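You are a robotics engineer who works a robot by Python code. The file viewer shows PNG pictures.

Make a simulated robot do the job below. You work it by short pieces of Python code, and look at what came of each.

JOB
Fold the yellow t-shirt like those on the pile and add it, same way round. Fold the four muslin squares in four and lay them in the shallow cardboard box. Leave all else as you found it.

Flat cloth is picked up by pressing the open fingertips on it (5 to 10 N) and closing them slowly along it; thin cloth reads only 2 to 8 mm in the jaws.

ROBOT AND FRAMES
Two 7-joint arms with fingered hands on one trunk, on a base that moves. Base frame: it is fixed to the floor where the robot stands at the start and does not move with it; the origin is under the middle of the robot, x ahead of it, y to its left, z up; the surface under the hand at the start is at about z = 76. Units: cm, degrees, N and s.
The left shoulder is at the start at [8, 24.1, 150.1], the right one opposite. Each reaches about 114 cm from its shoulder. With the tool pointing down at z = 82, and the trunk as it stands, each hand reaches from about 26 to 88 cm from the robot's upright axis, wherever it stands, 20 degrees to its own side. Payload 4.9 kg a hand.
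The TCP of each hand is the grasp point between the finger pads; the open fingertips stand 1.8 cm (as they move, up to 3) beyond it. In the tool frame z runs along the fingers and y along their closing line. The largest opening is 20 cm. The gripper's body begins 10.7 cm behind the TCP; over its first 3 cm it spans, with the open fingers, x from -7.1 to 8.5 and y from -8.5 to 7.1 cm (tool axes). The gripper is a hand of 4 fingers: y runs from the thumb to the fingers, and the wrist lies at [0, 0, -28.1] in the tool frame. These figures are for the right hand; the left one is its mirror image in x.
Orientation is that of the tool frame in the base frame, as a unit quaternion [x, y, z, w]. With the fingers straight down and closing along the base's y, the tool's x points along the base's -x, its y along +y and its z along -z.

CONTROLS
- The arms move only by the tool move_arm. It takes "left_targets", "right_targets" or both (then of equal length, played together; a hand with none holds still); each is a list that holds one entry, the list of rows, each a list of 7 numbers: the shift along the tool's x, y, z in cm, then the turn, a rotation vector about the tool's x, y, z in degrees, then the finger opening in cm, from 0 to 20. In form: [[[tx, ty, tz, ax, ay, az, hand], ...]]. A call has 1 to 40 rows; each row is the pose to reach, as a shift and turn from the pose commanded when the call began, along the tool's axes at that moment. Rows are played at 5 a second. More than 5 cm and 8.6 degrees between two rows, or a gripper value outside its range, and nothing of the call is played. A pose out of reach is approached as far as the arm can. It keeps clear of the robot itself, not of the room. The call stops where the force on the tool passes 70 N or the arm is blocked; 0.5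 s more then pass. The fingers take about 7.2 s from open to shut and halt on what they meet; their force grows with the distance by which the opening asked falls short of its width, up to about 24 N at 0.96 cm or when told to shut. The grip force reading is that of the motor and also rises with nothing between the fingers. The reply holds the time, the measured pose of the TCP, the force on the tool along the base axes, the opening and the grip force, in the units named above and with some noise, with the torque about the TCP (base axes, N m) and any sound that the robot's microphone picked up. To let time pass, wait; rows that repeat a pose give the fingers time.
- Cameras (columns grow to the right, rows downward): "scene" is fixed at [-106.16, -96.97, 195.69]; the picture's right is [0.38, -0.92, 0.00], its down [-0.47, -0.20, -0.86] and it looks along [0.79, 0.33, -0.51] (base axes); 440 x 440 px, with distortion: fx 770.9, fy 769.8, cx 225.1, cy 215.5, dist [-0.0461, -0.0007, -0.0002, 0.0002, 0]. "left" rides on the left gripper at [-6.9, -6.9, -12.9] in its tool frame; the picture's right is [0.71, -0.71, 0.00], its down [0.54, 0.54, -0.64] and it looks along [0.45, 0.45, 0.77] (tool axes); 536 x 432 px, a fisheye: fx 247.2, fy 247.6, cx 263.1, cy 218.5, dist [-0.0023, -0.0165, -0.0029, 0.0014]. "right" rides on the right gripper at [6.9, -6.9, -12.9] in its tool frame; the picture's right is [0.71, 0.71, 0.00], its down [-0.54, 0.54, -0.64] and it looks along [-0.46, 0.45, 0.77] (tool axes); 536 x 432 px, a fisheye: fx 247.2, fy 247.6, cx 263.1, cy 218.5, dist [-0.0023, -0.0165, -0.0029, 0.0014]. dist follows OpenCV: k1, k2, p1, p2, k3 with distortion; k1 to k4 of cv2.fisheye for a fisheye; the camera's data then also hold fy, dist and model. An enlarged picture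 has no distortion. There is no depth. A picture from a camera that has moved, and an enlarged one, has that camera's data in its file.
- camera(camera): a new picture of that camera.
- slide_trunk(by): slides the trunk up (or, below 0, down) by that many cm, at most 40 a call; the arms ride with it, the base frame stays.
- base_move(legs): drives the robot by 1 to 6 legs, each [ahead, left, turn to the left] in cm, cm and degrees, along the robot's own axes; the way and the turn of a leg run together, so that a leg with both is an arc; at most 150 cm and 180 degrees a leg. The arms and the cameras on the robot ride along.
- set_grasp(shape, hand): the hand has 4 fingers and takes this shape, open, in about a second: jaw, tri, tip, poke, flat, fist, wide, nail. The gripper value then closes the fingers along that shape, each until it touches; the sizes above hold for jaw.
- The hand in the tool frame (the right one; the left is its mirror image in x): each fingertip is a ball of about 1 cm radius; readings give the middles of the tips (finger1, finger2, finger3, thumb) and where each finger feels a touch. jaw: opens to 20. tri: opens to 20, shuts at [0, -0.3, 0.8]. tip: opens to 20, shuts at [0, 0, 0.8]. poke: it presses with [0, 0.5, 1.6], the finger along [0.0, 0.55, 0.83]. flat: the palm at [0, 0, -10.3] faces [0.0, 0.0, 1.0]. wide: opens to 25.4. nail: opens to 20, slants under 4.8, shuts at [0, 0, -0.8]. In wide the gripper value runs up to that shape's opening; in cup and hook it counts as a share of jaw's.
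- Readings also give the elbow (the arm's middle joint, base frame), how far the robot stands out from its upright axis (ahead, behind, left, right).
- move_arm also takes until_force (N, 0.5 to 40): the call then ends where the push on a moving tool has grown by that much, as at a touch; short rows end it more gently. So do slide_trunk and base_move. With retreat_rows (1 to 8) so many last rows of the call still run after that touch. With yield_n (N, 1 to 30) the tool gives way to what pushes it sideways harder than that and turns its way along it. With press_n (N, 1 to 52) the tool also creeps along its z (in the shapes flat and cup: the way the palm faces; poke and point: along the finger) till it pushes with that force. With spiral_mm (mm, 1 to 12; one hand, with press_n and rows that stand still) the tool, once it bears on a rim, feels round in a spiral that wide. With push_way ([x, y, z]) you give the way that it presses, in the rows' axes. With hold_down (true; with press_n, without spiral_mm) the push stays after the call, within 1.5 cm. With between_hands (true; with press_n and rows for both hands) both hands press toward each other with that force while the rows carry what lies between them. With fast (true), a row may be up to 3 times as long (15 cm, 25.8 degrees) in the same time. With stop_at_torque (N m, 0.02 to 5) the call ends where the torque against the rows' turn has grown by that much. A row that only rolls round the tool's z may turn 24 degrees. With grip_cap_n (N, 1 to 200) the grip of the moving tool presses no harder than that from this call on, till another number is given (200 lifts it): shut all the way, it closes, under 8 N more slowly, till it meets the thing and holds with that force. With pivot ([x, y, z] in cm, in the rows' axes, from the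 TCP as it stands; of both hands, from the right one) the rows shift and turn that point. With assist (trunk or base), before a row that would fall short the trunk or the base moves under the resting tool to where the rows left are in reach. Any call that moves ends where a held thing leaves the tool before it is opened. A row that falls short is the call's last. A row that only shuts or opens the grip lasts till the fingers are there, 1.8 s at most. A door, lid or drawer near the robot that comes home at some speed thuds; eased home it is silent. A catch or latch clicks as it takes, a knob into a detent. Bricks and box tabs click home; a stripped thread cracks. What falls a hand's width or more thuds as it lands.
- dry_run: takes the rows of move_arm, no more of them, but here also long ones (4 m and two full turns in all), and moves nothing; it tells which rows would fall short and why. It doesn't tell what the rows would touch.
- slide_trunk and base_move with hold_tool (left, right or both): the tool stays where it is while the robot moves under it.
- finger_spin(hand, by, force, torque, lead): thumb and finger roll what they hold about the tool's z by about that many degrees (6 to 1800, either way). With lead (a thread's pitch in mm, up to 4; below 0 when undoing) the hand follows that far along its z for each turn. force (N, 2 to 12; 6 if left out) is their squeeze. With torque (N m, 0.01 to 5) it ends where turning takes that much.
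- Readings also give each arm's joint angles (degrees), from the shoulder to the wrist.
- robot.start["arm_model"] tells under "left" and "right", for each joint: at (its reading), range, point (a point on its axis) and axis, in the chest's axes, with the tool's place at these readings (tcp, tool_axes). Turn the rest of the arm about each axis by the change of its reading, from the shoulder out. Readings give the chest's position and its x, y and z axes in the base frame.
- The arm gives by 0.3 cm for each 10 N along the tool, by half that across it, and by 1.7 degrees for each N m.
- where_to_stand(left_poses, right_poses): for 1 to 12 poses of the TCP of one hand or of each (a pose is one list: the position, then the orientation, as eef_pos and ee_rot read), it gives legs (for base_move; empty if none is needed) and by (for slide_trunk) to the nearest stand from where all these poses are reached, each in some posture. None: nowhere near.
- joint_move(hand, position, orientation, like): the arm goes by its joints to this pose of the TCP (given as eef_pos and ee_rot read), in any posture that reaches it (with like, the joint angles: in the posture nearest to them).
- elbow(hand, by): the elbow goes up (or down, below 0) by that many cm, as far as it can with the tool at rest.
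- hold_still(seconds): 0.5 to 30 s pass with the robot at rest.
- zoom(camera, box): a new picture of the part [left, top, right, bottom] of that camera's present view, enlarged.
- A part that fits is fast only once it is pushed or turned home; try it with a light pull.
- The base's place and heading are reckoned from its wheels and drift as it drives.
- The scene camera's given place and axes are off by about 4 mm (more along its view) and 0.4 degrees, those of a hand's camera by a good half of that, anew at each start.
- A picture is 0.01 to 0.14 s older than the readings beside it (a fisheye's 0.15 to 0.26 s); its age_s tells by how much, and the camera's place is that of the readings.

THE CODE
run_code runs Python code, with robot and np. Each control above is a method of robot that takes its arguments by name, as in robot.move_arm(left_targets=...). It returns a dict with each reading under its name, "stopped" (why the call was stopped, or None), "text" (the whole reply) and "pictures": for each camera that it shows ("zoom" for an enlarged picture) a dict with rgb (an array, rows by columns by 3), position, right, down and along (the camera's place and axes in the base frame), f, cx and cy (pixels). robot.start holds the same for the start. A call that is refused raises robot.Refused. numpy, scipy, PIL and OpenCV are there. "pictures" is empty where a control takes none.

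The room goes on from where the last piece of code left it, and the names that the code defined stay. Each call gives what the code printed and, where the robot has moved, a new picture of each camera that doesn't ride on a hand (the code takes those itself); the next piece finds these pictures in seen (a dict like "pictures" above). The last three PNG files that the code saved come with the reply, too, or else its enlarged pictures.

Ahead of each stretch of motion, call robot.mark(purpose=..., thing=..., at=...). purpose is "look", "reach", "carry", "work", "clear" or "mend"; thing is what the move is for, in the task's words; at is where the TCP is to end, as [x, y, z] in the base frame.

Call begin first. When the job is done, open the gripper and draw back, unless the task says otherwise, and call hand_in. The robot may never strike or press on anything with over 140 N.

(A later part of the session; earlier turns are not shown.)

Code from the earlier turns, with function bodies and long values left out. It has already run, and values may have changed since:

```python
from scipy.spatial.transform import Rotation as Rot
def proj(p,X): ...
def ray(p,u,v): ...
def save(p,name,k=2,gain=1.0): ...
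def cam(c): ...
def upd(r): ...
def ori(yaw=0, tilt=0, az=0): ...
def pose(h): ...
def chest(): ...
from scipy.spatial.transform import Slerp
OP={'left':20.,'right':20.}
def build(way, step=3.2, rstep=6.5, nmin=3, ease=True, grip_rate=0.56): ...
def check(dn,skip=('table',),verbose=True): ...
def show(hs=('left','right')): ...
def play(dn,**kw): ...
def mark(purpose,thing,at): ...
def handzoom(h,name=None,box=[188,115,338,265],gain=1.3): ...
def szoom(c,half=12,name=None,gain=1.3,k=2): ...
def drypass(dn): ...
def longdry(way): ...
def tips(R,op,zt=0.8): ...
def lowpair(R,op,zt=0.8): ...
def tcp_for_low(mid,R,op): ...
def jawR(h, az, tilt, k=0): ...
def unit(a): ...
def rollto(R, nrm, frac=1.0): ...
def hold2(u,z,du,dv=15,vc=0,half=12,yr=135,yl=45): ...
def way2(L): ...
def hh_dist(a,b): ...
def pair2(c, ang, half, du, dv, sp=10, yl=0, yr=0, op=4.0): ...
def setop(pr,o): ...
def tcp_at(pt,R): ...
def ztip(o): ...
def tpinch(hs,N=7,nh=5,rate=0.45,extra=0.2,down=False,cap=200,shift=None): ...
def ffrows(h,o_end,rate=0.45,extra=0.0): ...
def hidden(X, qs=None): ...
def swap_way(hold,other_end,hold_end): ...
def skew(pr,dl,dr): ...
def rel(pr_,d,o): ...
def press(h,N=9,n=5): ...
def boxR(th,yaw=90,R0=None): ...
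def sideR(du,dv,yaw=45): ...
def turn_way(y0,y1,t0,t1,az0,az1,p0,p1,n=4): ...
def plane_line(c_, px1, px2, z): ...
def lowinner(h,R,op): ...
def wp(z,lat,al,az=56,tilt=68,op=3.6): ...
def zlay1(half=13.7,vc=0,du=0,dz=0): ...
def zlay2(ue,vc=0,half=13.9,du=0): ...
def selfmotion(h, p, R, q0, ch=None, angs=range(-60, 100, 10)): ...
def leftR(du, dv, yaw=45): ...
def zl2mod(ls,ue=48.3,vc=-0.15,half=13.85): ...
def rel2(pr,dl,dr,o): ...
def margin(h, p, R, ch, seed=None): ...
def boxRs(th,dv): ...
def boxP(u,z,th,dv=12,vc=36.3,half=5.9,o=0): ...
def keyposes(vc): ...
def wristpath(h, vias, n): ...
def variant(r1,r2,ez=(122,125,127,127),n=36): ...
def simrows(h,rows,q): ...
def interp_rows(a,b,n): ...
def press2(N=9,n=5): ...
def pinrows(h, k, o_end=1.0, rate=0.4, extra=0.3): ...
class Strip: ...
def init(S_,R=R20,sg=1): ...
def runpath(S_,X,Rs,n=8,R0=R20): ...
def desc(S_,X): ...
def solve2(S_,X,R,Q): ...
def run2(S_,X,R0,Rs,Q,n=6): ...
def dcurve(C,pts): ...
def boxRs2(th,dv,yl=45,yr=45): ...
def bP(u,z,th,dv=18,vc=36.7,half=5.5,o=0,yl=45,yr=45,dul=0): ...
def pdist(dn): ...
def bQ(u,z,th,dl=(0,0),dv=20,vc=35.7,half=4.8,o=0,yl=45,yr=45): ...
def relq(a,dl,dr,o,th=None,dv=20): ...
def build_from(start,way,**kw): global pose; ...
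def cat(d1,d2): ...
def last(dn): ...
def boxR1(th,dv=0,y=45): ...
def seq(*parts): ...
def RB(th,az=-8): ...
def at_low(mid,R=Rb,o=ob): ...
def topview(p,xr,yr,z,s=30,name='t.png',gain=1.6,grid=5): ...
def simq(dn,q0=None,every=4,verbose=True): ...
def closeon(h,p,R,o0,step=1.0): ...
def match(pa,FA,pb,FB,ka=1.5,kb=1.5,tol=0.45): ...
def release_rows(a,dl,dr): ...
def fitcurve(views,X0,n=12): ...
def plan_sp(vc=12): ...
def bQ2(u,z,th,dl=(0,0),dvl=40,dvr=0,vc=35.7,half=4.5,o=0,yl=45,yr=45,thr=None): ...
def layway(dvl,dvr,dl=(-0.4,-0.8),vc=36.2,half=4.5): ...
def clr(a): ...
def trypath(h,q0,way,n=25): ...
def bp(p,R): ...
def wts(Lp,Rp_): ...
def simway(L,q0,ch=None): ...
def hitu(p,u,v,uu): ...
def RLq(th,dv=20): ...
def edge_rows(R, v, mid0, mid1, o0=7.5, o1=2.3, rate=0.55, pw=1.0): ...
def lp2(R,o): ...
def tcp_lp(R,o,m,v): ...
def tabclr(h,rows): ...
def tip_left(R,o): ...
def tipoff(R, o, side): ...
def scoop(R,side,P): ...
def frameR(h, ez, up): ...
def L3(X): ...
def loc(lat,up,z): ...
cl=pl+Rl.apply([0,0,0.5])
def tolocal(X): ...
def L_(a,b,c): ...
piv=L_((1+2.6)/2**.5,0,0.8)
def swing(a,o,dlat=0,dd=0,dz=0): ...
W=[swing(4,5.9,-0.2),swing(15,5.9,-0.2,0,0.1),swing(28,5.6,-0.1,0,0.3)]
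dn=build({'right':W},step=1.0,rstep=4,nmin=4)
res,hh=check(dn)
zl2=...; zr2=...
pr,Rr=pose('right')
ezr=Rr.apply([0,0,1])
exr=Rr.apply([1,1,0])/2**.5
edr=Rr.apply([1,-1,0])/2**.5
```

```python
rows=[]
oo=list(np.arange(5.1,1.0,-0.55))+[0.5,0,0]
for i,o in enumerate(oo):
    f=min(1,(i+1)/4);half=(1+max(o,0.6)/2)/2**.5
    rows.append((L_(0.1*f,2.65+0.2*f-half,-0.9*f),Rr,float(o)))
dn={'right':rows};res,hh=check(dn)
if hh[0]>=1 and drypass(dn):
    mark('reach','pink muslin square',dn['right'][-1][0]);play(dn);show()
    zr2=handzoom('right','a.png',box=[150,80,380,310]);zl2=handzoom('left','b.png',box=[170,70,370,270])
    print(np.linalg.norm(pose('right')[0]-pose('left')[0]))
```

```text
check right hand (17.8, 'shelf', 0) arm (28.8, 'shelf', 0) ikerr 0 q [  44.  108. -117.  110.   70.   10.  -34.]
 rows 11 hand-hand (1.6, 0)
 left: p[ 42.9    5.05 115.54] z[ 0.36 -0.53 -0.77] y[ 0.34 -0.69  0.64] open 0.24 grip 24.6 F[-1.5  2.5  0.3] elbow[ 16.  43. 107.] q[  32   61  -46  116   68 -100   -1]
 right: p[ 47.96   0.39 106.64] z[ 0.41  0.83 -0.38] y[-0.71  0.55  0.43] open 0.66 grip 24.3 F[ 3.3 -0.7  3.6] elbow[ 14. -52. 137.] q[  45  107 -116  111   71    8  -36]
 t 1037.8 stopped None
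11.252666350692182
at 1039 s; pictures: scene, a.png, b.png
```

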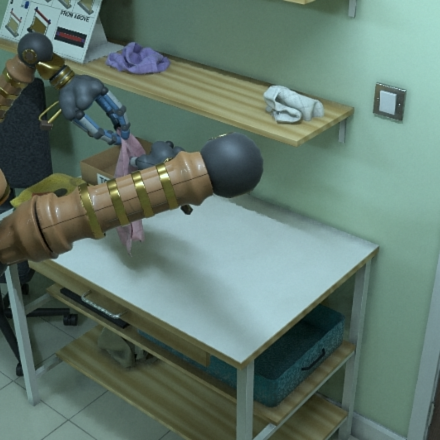

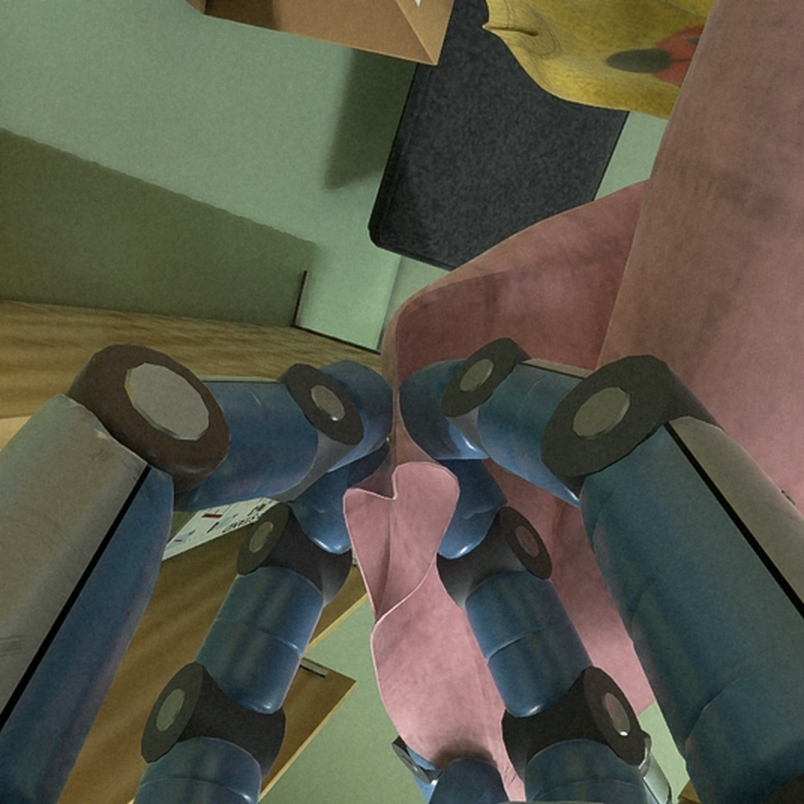

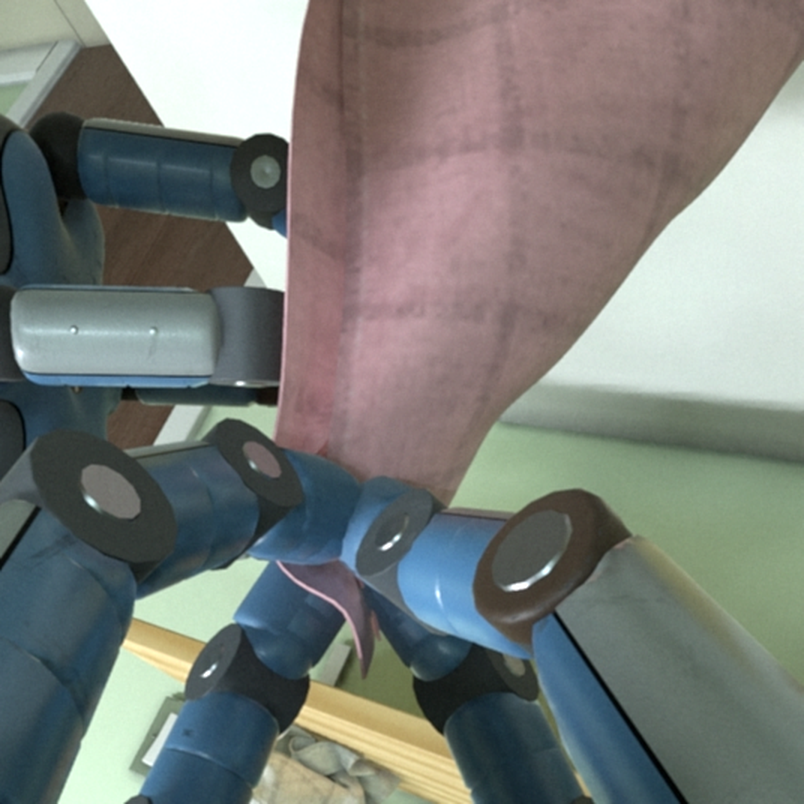

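```python
pl,Rl=pose('left');pr,Rr=pose('right')
Rd=Rl*RB(58,-8).inv()
print('left: tail',Rd.apply([1,0,0]).round(2),'to crease',Rd.apply([0,-1,0]).round(2),'n',Rd.apply([0,0,-1]).round(2))
print('right: tail',Rr.apply([0,0,1]).round(2),'to crease',edr.round(2),'n',exr.round(2))
print('l->r',unit(pr-pl).round(2))
for th in (30,50):
    a=bQ2(45,115,th,dvl=35,dvr=0,vc=3,half=5.6)
    print(th,[np.degrees((a[i][1]*R.inv()).as_rotvec()).round(0) for i,R in enumerate((Rl,Rr))],hh_dist(a[0],a[1]))
cR=cam('right');save(cR,'a.png',1.6,1.3);cL=cam('left');save(cL,'b.png',1.6,1.3);s=szoom((46,5,100),22,'c.png')
```

```text
left: tail [-0.19 -0.49 -0.85] to crease [ 0.35  0.78 -0.52] n [ 0.92 -0.4   0.02]
right: tail [ 0.41  0.83 -0.38] to crease [ 0.1  -0.46 -0.88] n [-0.91  0.32 -0.27]
l->r [ 0.45 -0.41 -0.79]
30 [array([  67.,  -96., -128.]), array([-62.,  -2.,  -8.])] 4.0
50 [array([-89.,  98., 116.]), array([-60., -20., -19.])] 4.0
at 1039 s; pictures: a.png, b.png, c.png
```

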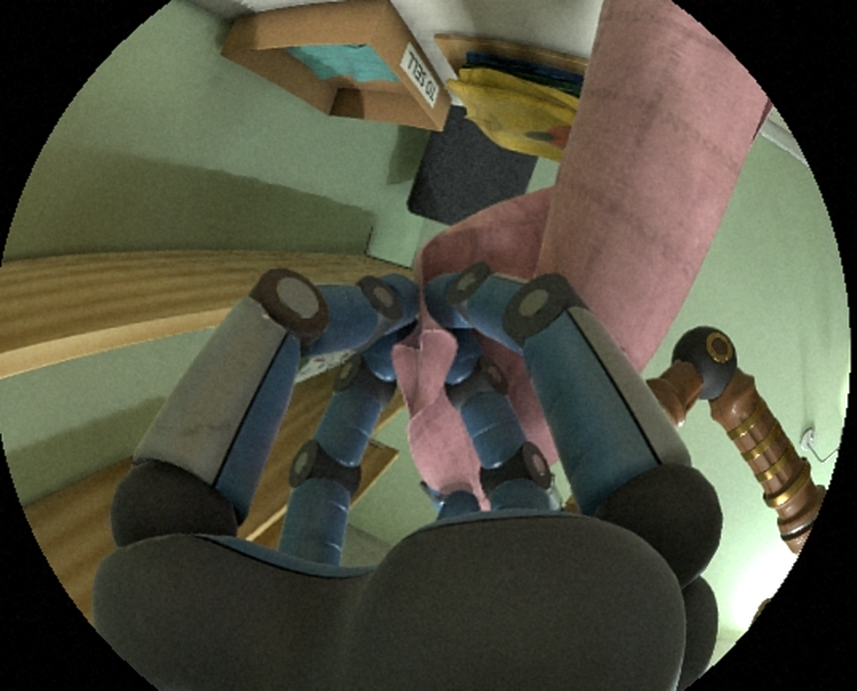

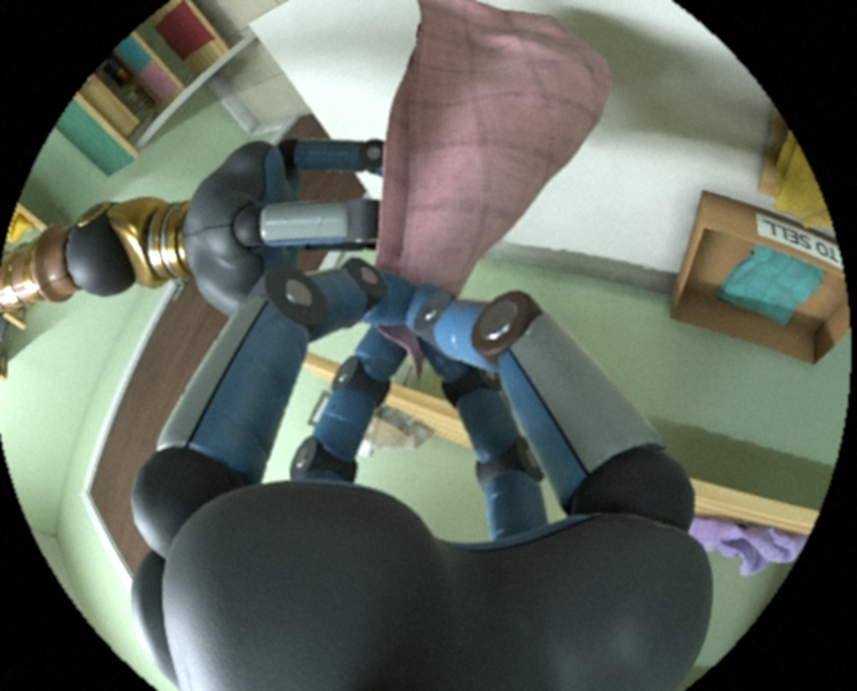

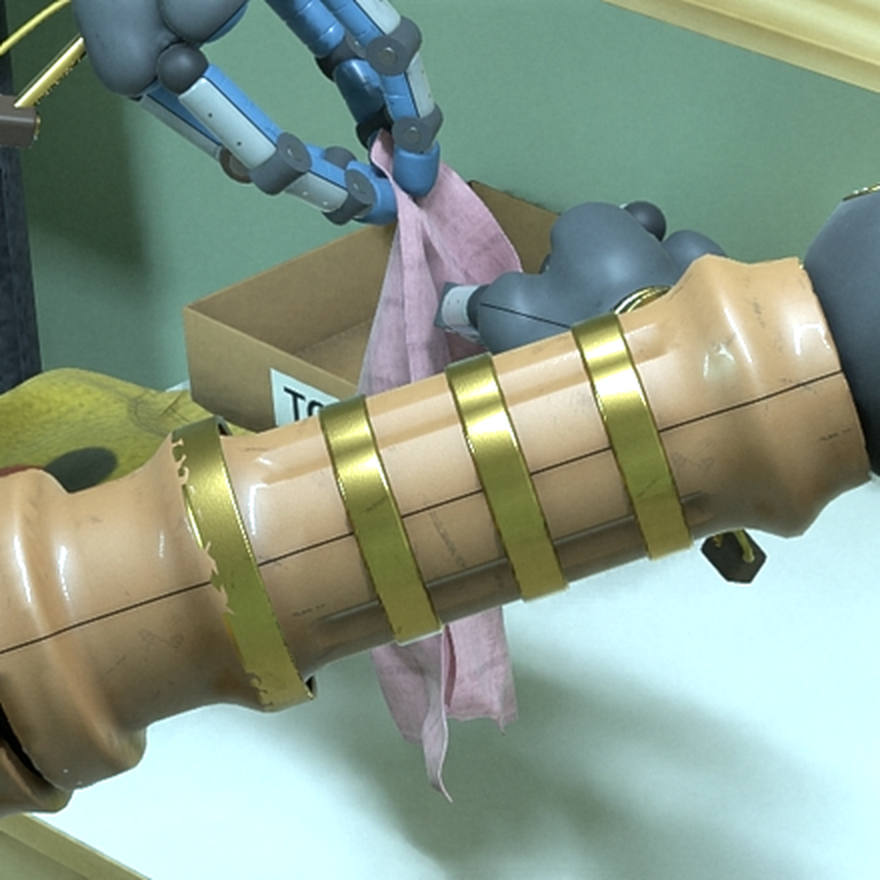

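```python
aE=bQ2(47,117,35,dvl=28,dvr=4,vc=2.5,half=5.2)
RlE,RrE=aE[0][1],aE[1][1]
zE=RlE.apply([0,0,1]);tE=np.degrees(np.arccos(-zE[2]));azE=np.degrees(np.arctan2(zE[1],zE[0]))
yE=np.degrees(((ori(0,tE,azE).inv()*RlE)).as_rotvec())
print(tE,azE,yE,[ (y,np.degrees((ori(y,tE,azE).inv()*RlE).magnitude()).round(1)) for y in (25,35,45,55,65)])
ys=min(range(0,100),key=lambda y:(ori(y,tE,azE).inv()*RlE).magnitude())
sl=Slerp([0,1],Rot.concatenate([Rr,RrE]));L=[]
d0=pr-pl;dE=aE[1][0]-aE[0][0]
for f in (0.25,0.5,0.75,1):
    P=pl+(aE[0][0]-pl)*f
    g=min(1,f*1.15)
    d=unit(d0*(1-g)+dE*g)*(11.25*(1-f)+10.4*f-0.5*np.sin(np.pi*f))
    L.append(((P,ori(208+(ys-208)*f,40+(tE-40)*f,-55+(azE+55)*f) if f<1 else RlE,0),(P+d,sl(f),0)))
dn=build(way2(L),step=3,rstep=6.5)
res,hh=check(dn);simq(dn);print([round(float(np.linalg.norm(a[0]-b[0])),1) for a,b in zip(dn['left'],dn['right'])]);print(drypass(dn))
```

```text
43.67501706747721 -42.83073641863851 [ 1.61675579e-15 -4.85026737e-15 -3.60101234e+01] [(25, np.float64(11.0)), (35, np.float64(1.0)), (45, np.float64(9.0)), (55, np.float64(19.0)), (65, np.float64(29.0))]
 check left hand (19.6, 'shelf', 28) arm (24.6, 'pile', 0) ikerr 0 q [  44.   77.  -64.  115.   72.  -78. -170.]
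 check right hand (18.4, 'shelf', 6) arm (29.1, 'shelf', 0) ikerr 2.3 q [ 34. 123. -96. 111.  83. -61. -51.]
 rows 29 hand-hand (2.4, 25)
 sim left margin 2 err 0.0 [[33, 63, -48, 115, 68, -97, -23], [35, 65, -51, 115, 69, -94, -47], [37, 67, -54, 115, 70, -91, -72], [39, 70, -57, 115, 70, -88, -96], [41, 72, -59, 115, 71, -85, -121], [42, 75, -62, 115, 71, -82, -145], [44, 77, -64, 115, 71, -79, -168], [44, 77, -64, 115, 72, -78, -170]]
 sim right margin 1 err 2.3 [[44, 114, -117, 112, 71, 4, -35], [42, 122, -118, 113, 73, 0, -33], [44, 123, -112, 114, 86, -12, -47], [44, 123, -105, 115, 86, -26, -48], [43, 123, -100, 115, 86, -39, -49], [39, 123, -97, 114, 85, -51, -50], [35, 123, -96, 112, 84, -61, -51], [34, 123, -96, 111, 83, -61, -51]]
[11.2, 11.1, 11.0, 10.9, 10.9, 10.8, 10.7, 10.6, 10.6, 10.5, 10.5, 10.4, 10.4, 10.3, 10.3, 10.2, 10.2, 10.2, 10.2, 10.2, 10.2, 10.3, 10.3, 10.4, 10.4, 10.4, 10.4, 10.4, 10.4]
True
at 1039 s; pictures: scene
```

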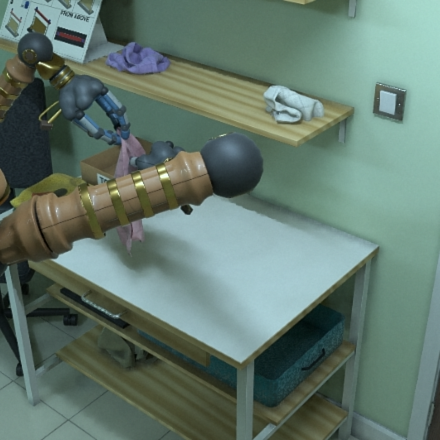

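```python
mark('carry','pink muslin square',pose('left')[0]+[0,0,17]);r=upd(robot.slide_trunk(by=17));show();print(chest() if callable(chest) else chest)
pl,Rl=pose('left');pr,Rr=pose('right')
def spreadway(aE,span0=11.25):
    RlE,RrE=aE[0][1],aE[1][1]
    zE=RlE.apply([0,0,1]);tE=np.degrees(np.arccos(-zE[2]));azE=np.degrees(np.arctan2(zE[1],zE[0]))
    ys=min(range(0,100),key=lambda y:(ori(y,tE,azE).inv()*RlE).magnitude())
    sl=Slerp([0,1],Rot.concatenate([Rr,RrE]));L=[]
    d0=pr-pl;dE=aE[1][0]-aE[0][0];sE=np.linalg.norm(dE)
    for f in (0.25,0.5,0.75,1):
        P=pl+(aE[0][0]-pl)*f
        g=min(1,f*1.15)
        d=unit(d0*(1-g)+dE*g)*(span0*(1-f)+sE*f-0.5*np.sin(np.pi*f))
        L.append(((P,ori(208+(ys-208)*f,40+(tE-40)*f,-55+(azE+55)*f) if f<1 else RlE,0),(P+d,sl(f),0)))
    return L
for th,dvl,yl in [(35,28,45),(45,28,45),(45,28,55),(55,30,45)]:
    aE=bQ2(50,117,th,dvl=dvl,dvr=4,vc=4,half=5.3,yl=yl)
    dn=build(way2(spreadway(aE)),step=3,rstep=6.5);print(th,dvl,yl);res,hh=check(dn)
```

```text
left: p[ 43.     5.05 132.45] z[ 0.36 -0.53 -0.77] y[ 0.34 -0.69  0.64] open 0.24 grip 23.8 F[-2.1  2.2 -2.2] elbow[ 16.  43. 124.] q[  32   61  -46  116   68 -100   -1]
 right: p[ 48.05   0.34 123.51] z[ 0.41  0.83 -0.38] y[-0.71  0.55  0.43] open 0.66 grip 23.9 F[2.9 0.5 2.7] elbow[ 14. -52. 154.] q[  45  107 -116  111   71    8  -36]
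 t 1041.4 stopped None
(array([-2.66783719e+01, -4.97297103e-02,  1.42870000e+02]), array([[ 9.99965450e-01, -4.01853578e-03,  5.40020707e-03],
       [ 4.01853578e-03,  9.99965450e-01, -2.96249310e-04],
       [-5.40000000e-03,  3.00000000e-04,  1.00000000e+00]]))
35 28 45
 check left hand (16.8, 'shelf', 28) arm (31.2, 'upshelf', 22) ikerr 0 q [  51.   77.  -87.  111.   65.  -56. -171.]
 check right hand (17.6, 'shelf', 28) arm (31.1, 'upshelf', 5) ikerr 0 q [  21.  120. -122.  109.   68.  -46.  -34.]
 rows 29 hand-hand (2.6, 24)
45 28 45
 check left hand (17.4, 'shelf', 29) arm (33.4, 'upshelf', 0) ikerr 0 q [  53.   70.  -87.  116.   50.  -55. -171.]
 check right hand (17.7, 'shelf', 29) arm (31.5, 'upshelf', 0) ikerr 0 q [  26.  108. -113.  114.   47.  -62.  -29.]
 rows 30 hand-hand (2.6, 26)
45 28 55
 check left hand (17.5, 'shelf', 28) arm (33.4, 'upshelf', 0) ikerr 0 q [  53.   68.  -86.  116.   50.  -56. -163.]
 check right hand (17.7, 'shelf', 28) arm (31.5, 'upshelf', 0) ikerr 0 q [  26.  108. -113.  114.   47.  -62.  -29.]
 rows 29 hand-hand (2.4, 26)
55 30 45
 check left hand (17.5, 'shelf', 30) arm (33.4, 'upshelf', 0) ikerr 0 q [  57.   69.  -92.  119.   38.  -45. -169.]
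 check right hand (17.8, 'shelf', 29) arm (31.6, 'upshelf', 0) ikerr 0 q [  29.   98. -109.  118.   30.  -73.  -28.]
 rows 31 hand-hand (2.8, 27)
at 1042 s; pictures: scene
```

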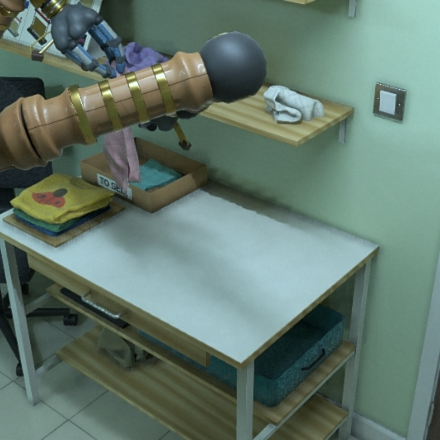

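```python
aE=bQ2(50,117,45,dvl=28,dvr=4,vc=4,half=5.3,yl=55)
dn=build(way2(spreadway(aE)),step=3,rstep=6.5);res,hh=check(dn)
if hh[0]>=1 and drypass(dn):
    mark('work','pink muslin square',dn['right'][-1][0]);play(dn);show()
    cR=cam('right');save(cR,'a.png',1.6,1.3);cL=cam('left');save(cL,'b.png',1.6,1.3);s=szoom((52,4,102),22,'c.png')
```

```text
check left hand (17.5, 'shelf', 28) arm (33.4, 'upshelf', 0) ikerr 0 q [  53.   68.  -86.  116.   50.  -56. -163.]
 check right hand (17.7, 'shelf', 28) arm (31.5, 'upshelf', 0) ikerr 0 q [  26.  108. -113.  114.   47.  -62.  -29.]
 rows 29 hand-hand (2.4, 26)
 left: p[ 49.95   9.22 117.07] z[ 0.63 -0.47 -0.62] y[-0.39  0.5  -0.77] open 0.24 grip 24.1 F[-2.4  3.4  0.4] elbow[  9.  56. 130.] q[  54   73  -89  117   50  -52 -158]
 right: p[ 49.97  -1.29 117.11] z[ 0.71  0.07 -0.7 ] y[-0.53  0.71 -0.47] open 0.66 grip 24.3 F[ 0.2 -2.1  1.8] elbow[ 21. -40. 155.] q[  27  108 -111  115   47  -64  -29]
 t 1048.7 stopped None
at 1049 s; pictures: scene, a.png, b.png, c.png
```

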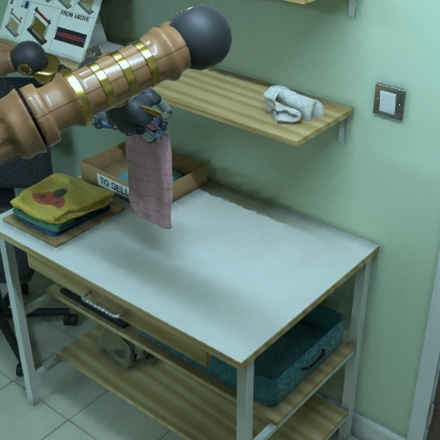

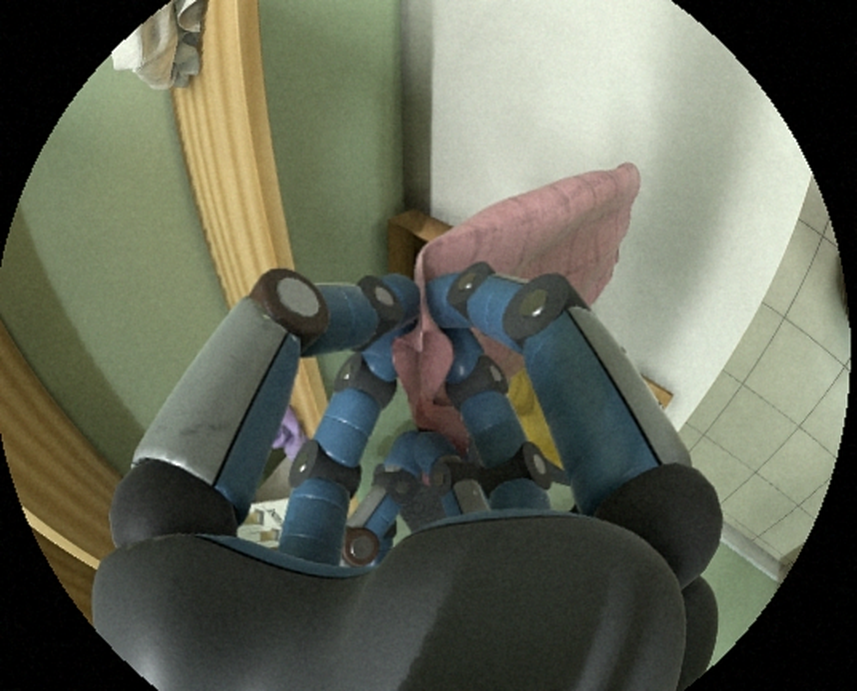

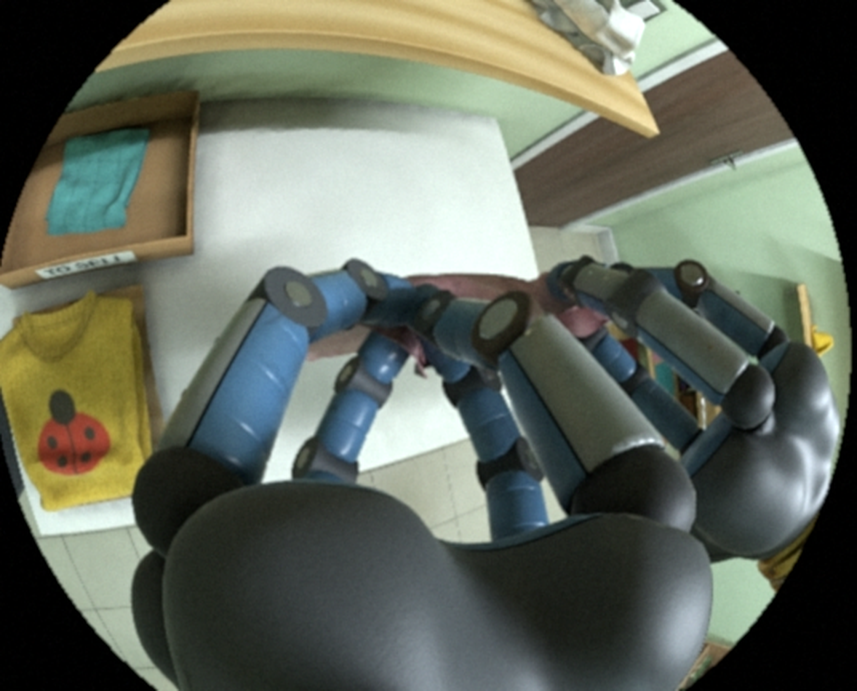

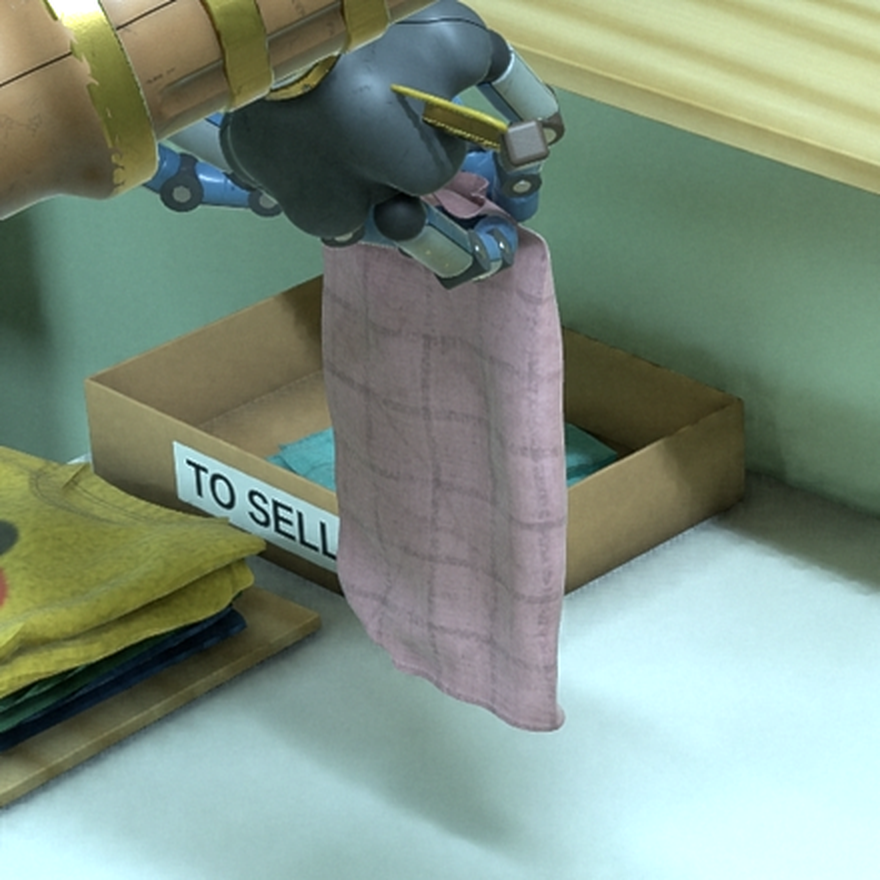

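```python
for nm,(u,v) in {'TL':(323,255),'ML':(333,440),'BL':(340,580),'B1':(370,640),'B2':(400,668),'BR':(560,728),'MR':(565,450),'TR':(548,245)}.items():
    print(nm,[hitu(s,u/2,v/2,uu).round(1) for uu in (52.5,54)])
s2=szoom((53,7,93),11,'a.png',gain=1.5)
zr2=handzoom('right','b.png',box=[250,80,430,260])
zl2=handzoom('left','c.png',box=[160,130,400,300])
```

```text
TL [array([ 52.5,  12.3, 109.7]), array([ 54. ,  13.9, 108.7])]
ML [array([52.5, 12.6, 99.1]), array([54. , 14.2, 97.9])]
BL [array([52.5, 12.8, 90.6]), array([54. , 14.4, 89.4])]
B1 [array([52.5, 10.9, 87.7]), array([54. , 12.4, 86.4])]
B2 [array([52.5,  8.7, 86.7]), array([54. , 10.3, 85.5])]
BR [array([52.5, -2.7, 87.4]), array([54. , -1.3, 86.2])]
MR [array([ 52.5,  -3.8, 103.9]), array([ 54. ,  -2.4, 102.8])]
TR [array([ 52.5,  -3.2, 114.8]), array([ 54. ,  -1.8, 113.8])]
at 1049 s; pictures: a.png, b.png, c.png
```

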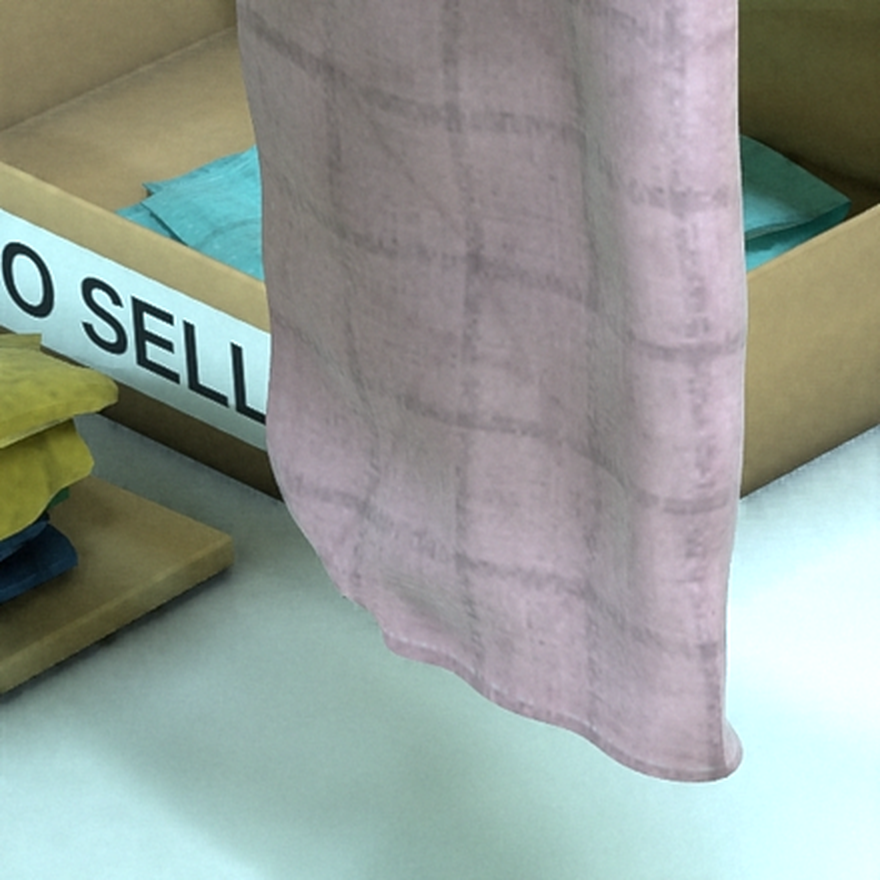

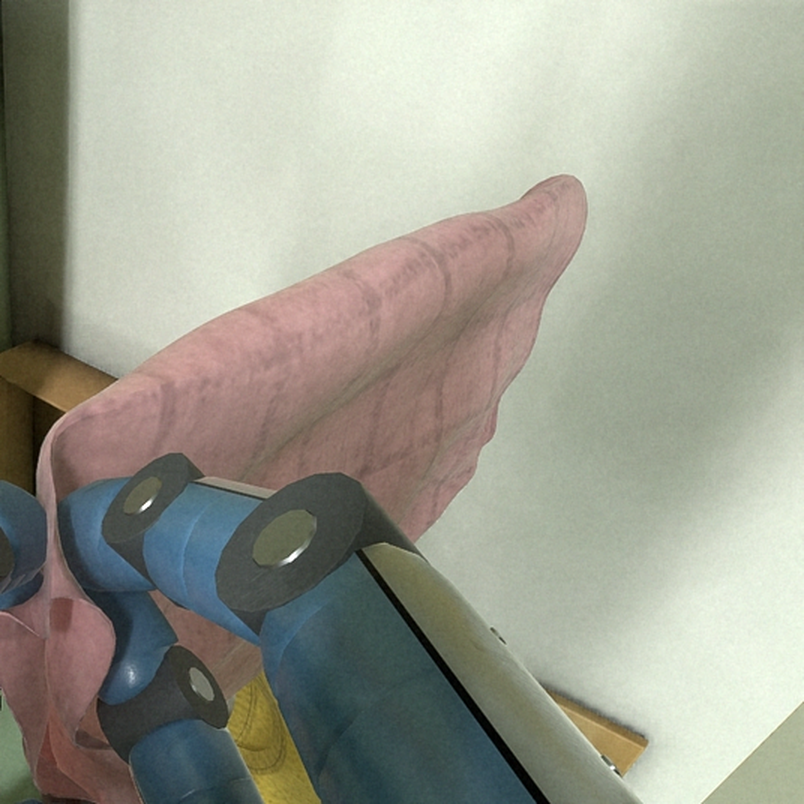

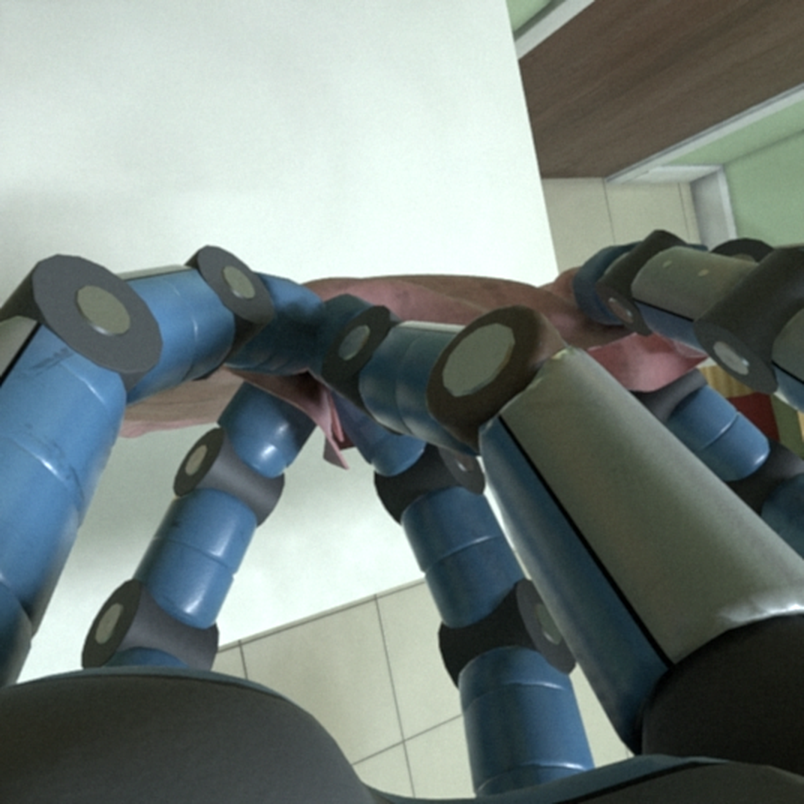

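```python
def shake(offs):
    P={h:pose(h) for h in OP}
    dn={h:[(P[h][0]+np.array(o,float),P[h][1],0) for o in offs] for h in OP}
    return dn
dn=shake([(-5,0,1),(3,0,-1),(-5,0,1),(3,0,-1),(0,0,0),(0,0,0)])
res,hh=check(dn)
mark('work','pink muslin square',pose('right')[0]);play(dn,fast=True);show()
r=upd(robot.hold_still(seconds=1.5))
s=szoom((52,4,102),22,'c.png');s2=szoom((53,7,93),11,'a.png',gain=1.5)
zr2=handzoom('right','b.png',box=[250,80,430,260])
```

```text
check left hand (14.4, 'shelf', 1) arm (32.8, 'upshelf', 1) ikerr 0 q [  53.   73.  -89.  117.   50.  -52. -158.]
 check right hand (14.6, 'shelf', 1) arm (34.3, 'upshelf', 1) ikerr 0 q [  27.  107. -112.  114.   47.  -63.  -29.]
 rows 6 hand-hand (2.3, 0)
 left: p[ 49.75   9.26 117.18] z[ 0.63 -0.47 -0.62] y[-0.39  0.5  -0.77] open 0.24 grip 24.6 F[-1.7  1.8  0.3] elbow[  9.  57. 132.] q[  54   76  -92  118   50  -50 -155]
 right: p[ 49.87  -1.25 117.16] z[ 0.71  0.07 -0.7 ] y[-0.53  0.71 -0.47] open 0.66 grip 23.7 F[-0.2 -2.1  2.7] elbow[ 21. -40. 155.] q[  27  108 -112  115   47  -64  -29]
 t 1051.5 stopped None
at 1053 s; pictures: scene, c.png, a.png, b.png
```

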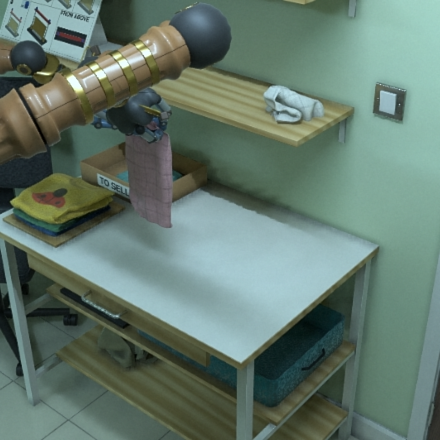

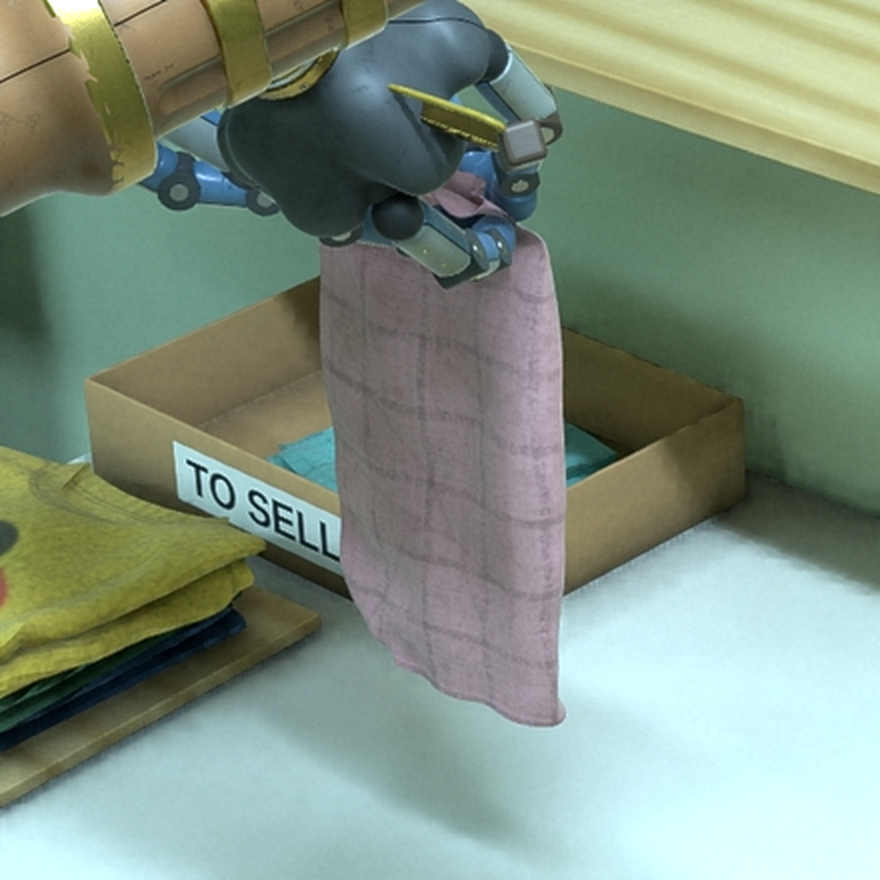

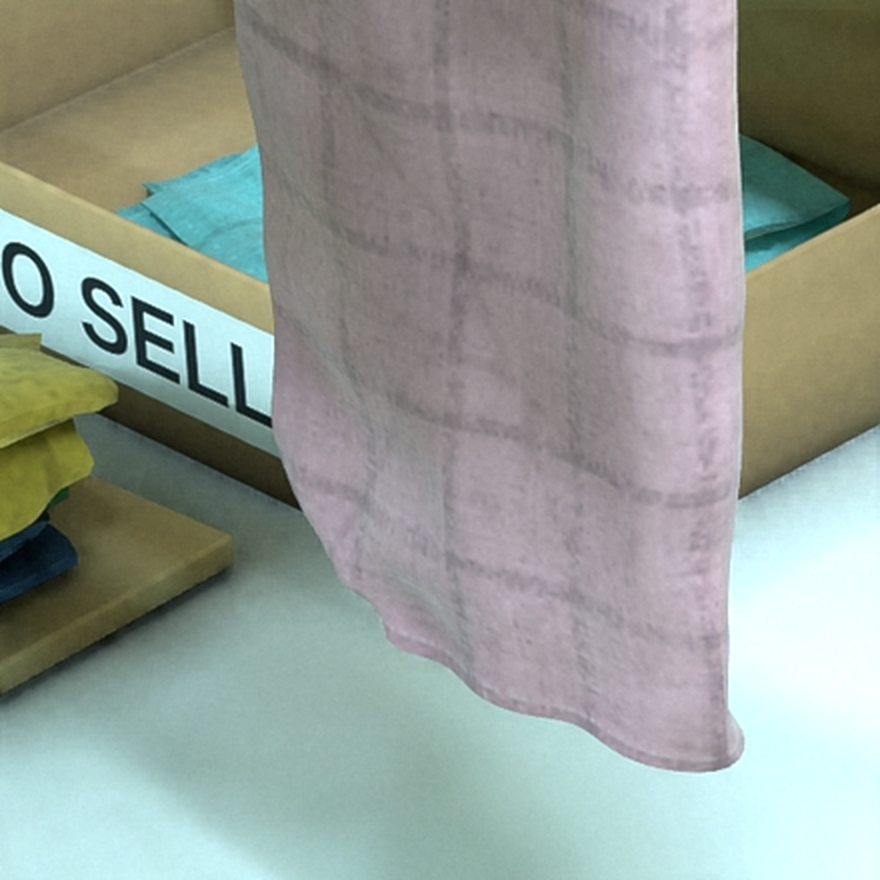

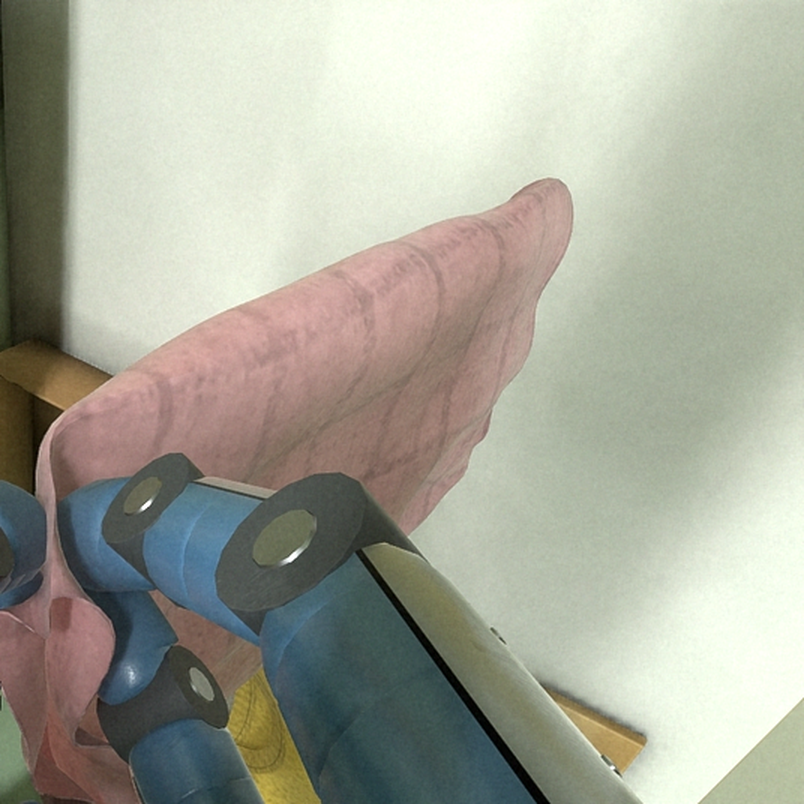

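```python
dn=shake([(-7,0,3),(-13,0,5),(0,0,-1),(2,0,-2),(-12,0,4),(2,0,-2),(-10,0,3),(0,0,0),(0,0,0)])
for h in dn: print([round(float(np.linalg.norm(a[0]-b[0])),1) for a,b in zip(dn[h][1:],dn[h][:-1])])
dn=shake([(-7,0,2),(-12,0,4),(0,0,-1),(2,0,-2),(-11,0,3),(2,0,-2),(-10,0,3),(0,0,0),(0,0,0)])
res,hh=check(dn)
mark('work','pink muslin square',pose('right')[0]);play(dn,fast=True);show()
s1=szoom((52,4,102),26,'b.png')
r=upd(robot.hold_still(seconds=1.5))
s=szoom((52,4,102),22,'c.png');s2=szoom((53,7,93),11,'a.png',gain=1.5)
```

```text
[6.3, 14.3, 2.2, 15.2, 15.2, 13.0, 10.4, 0.0]
[6.3, 14.3, 2.2, 15.2, 15.2, 13.0, 10.4, 0.0]
 check left hand (15.4, 'shelf', 3) arm (34.2, 'upshelf', 3) ikerr 0 q [  53.   77.  -92.  117.   50.  -49. -154.]
 check right hand (15.7, 'shelf', 3) arm (35.6, 'upshelf', 3) ikerr 0 q [  27.  108. -112.  115.   47.  -63.  -29.]
 rows 9 hand-hand (2.4, 8)
 left: p[ 50.5   9.1 116.7] z[ 0.63 -0.47 -0.62] y[-0.39  0.5  -0.77] open 0.24 grip 24.1 F[-1.5  2.5  0.7] elbow[ 10.  57. 135.] q[  54   80  -94  116   50  -46 -152]
 right: p[ 50.52  -1.31 116.67] z[ 0.71  0.07 -0.7 ] y[-0.53  0.71 -0.46] open 0.66 grip 24.0 F[ 1.4 -3.4  2. ] elbow[ 21. -42. 150.] q[  29  101 -107  114   45  -68  -35]
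 t 1057.3 stopped None
at 1060 s; pictures: scene, b.png, c.png, a.png
```

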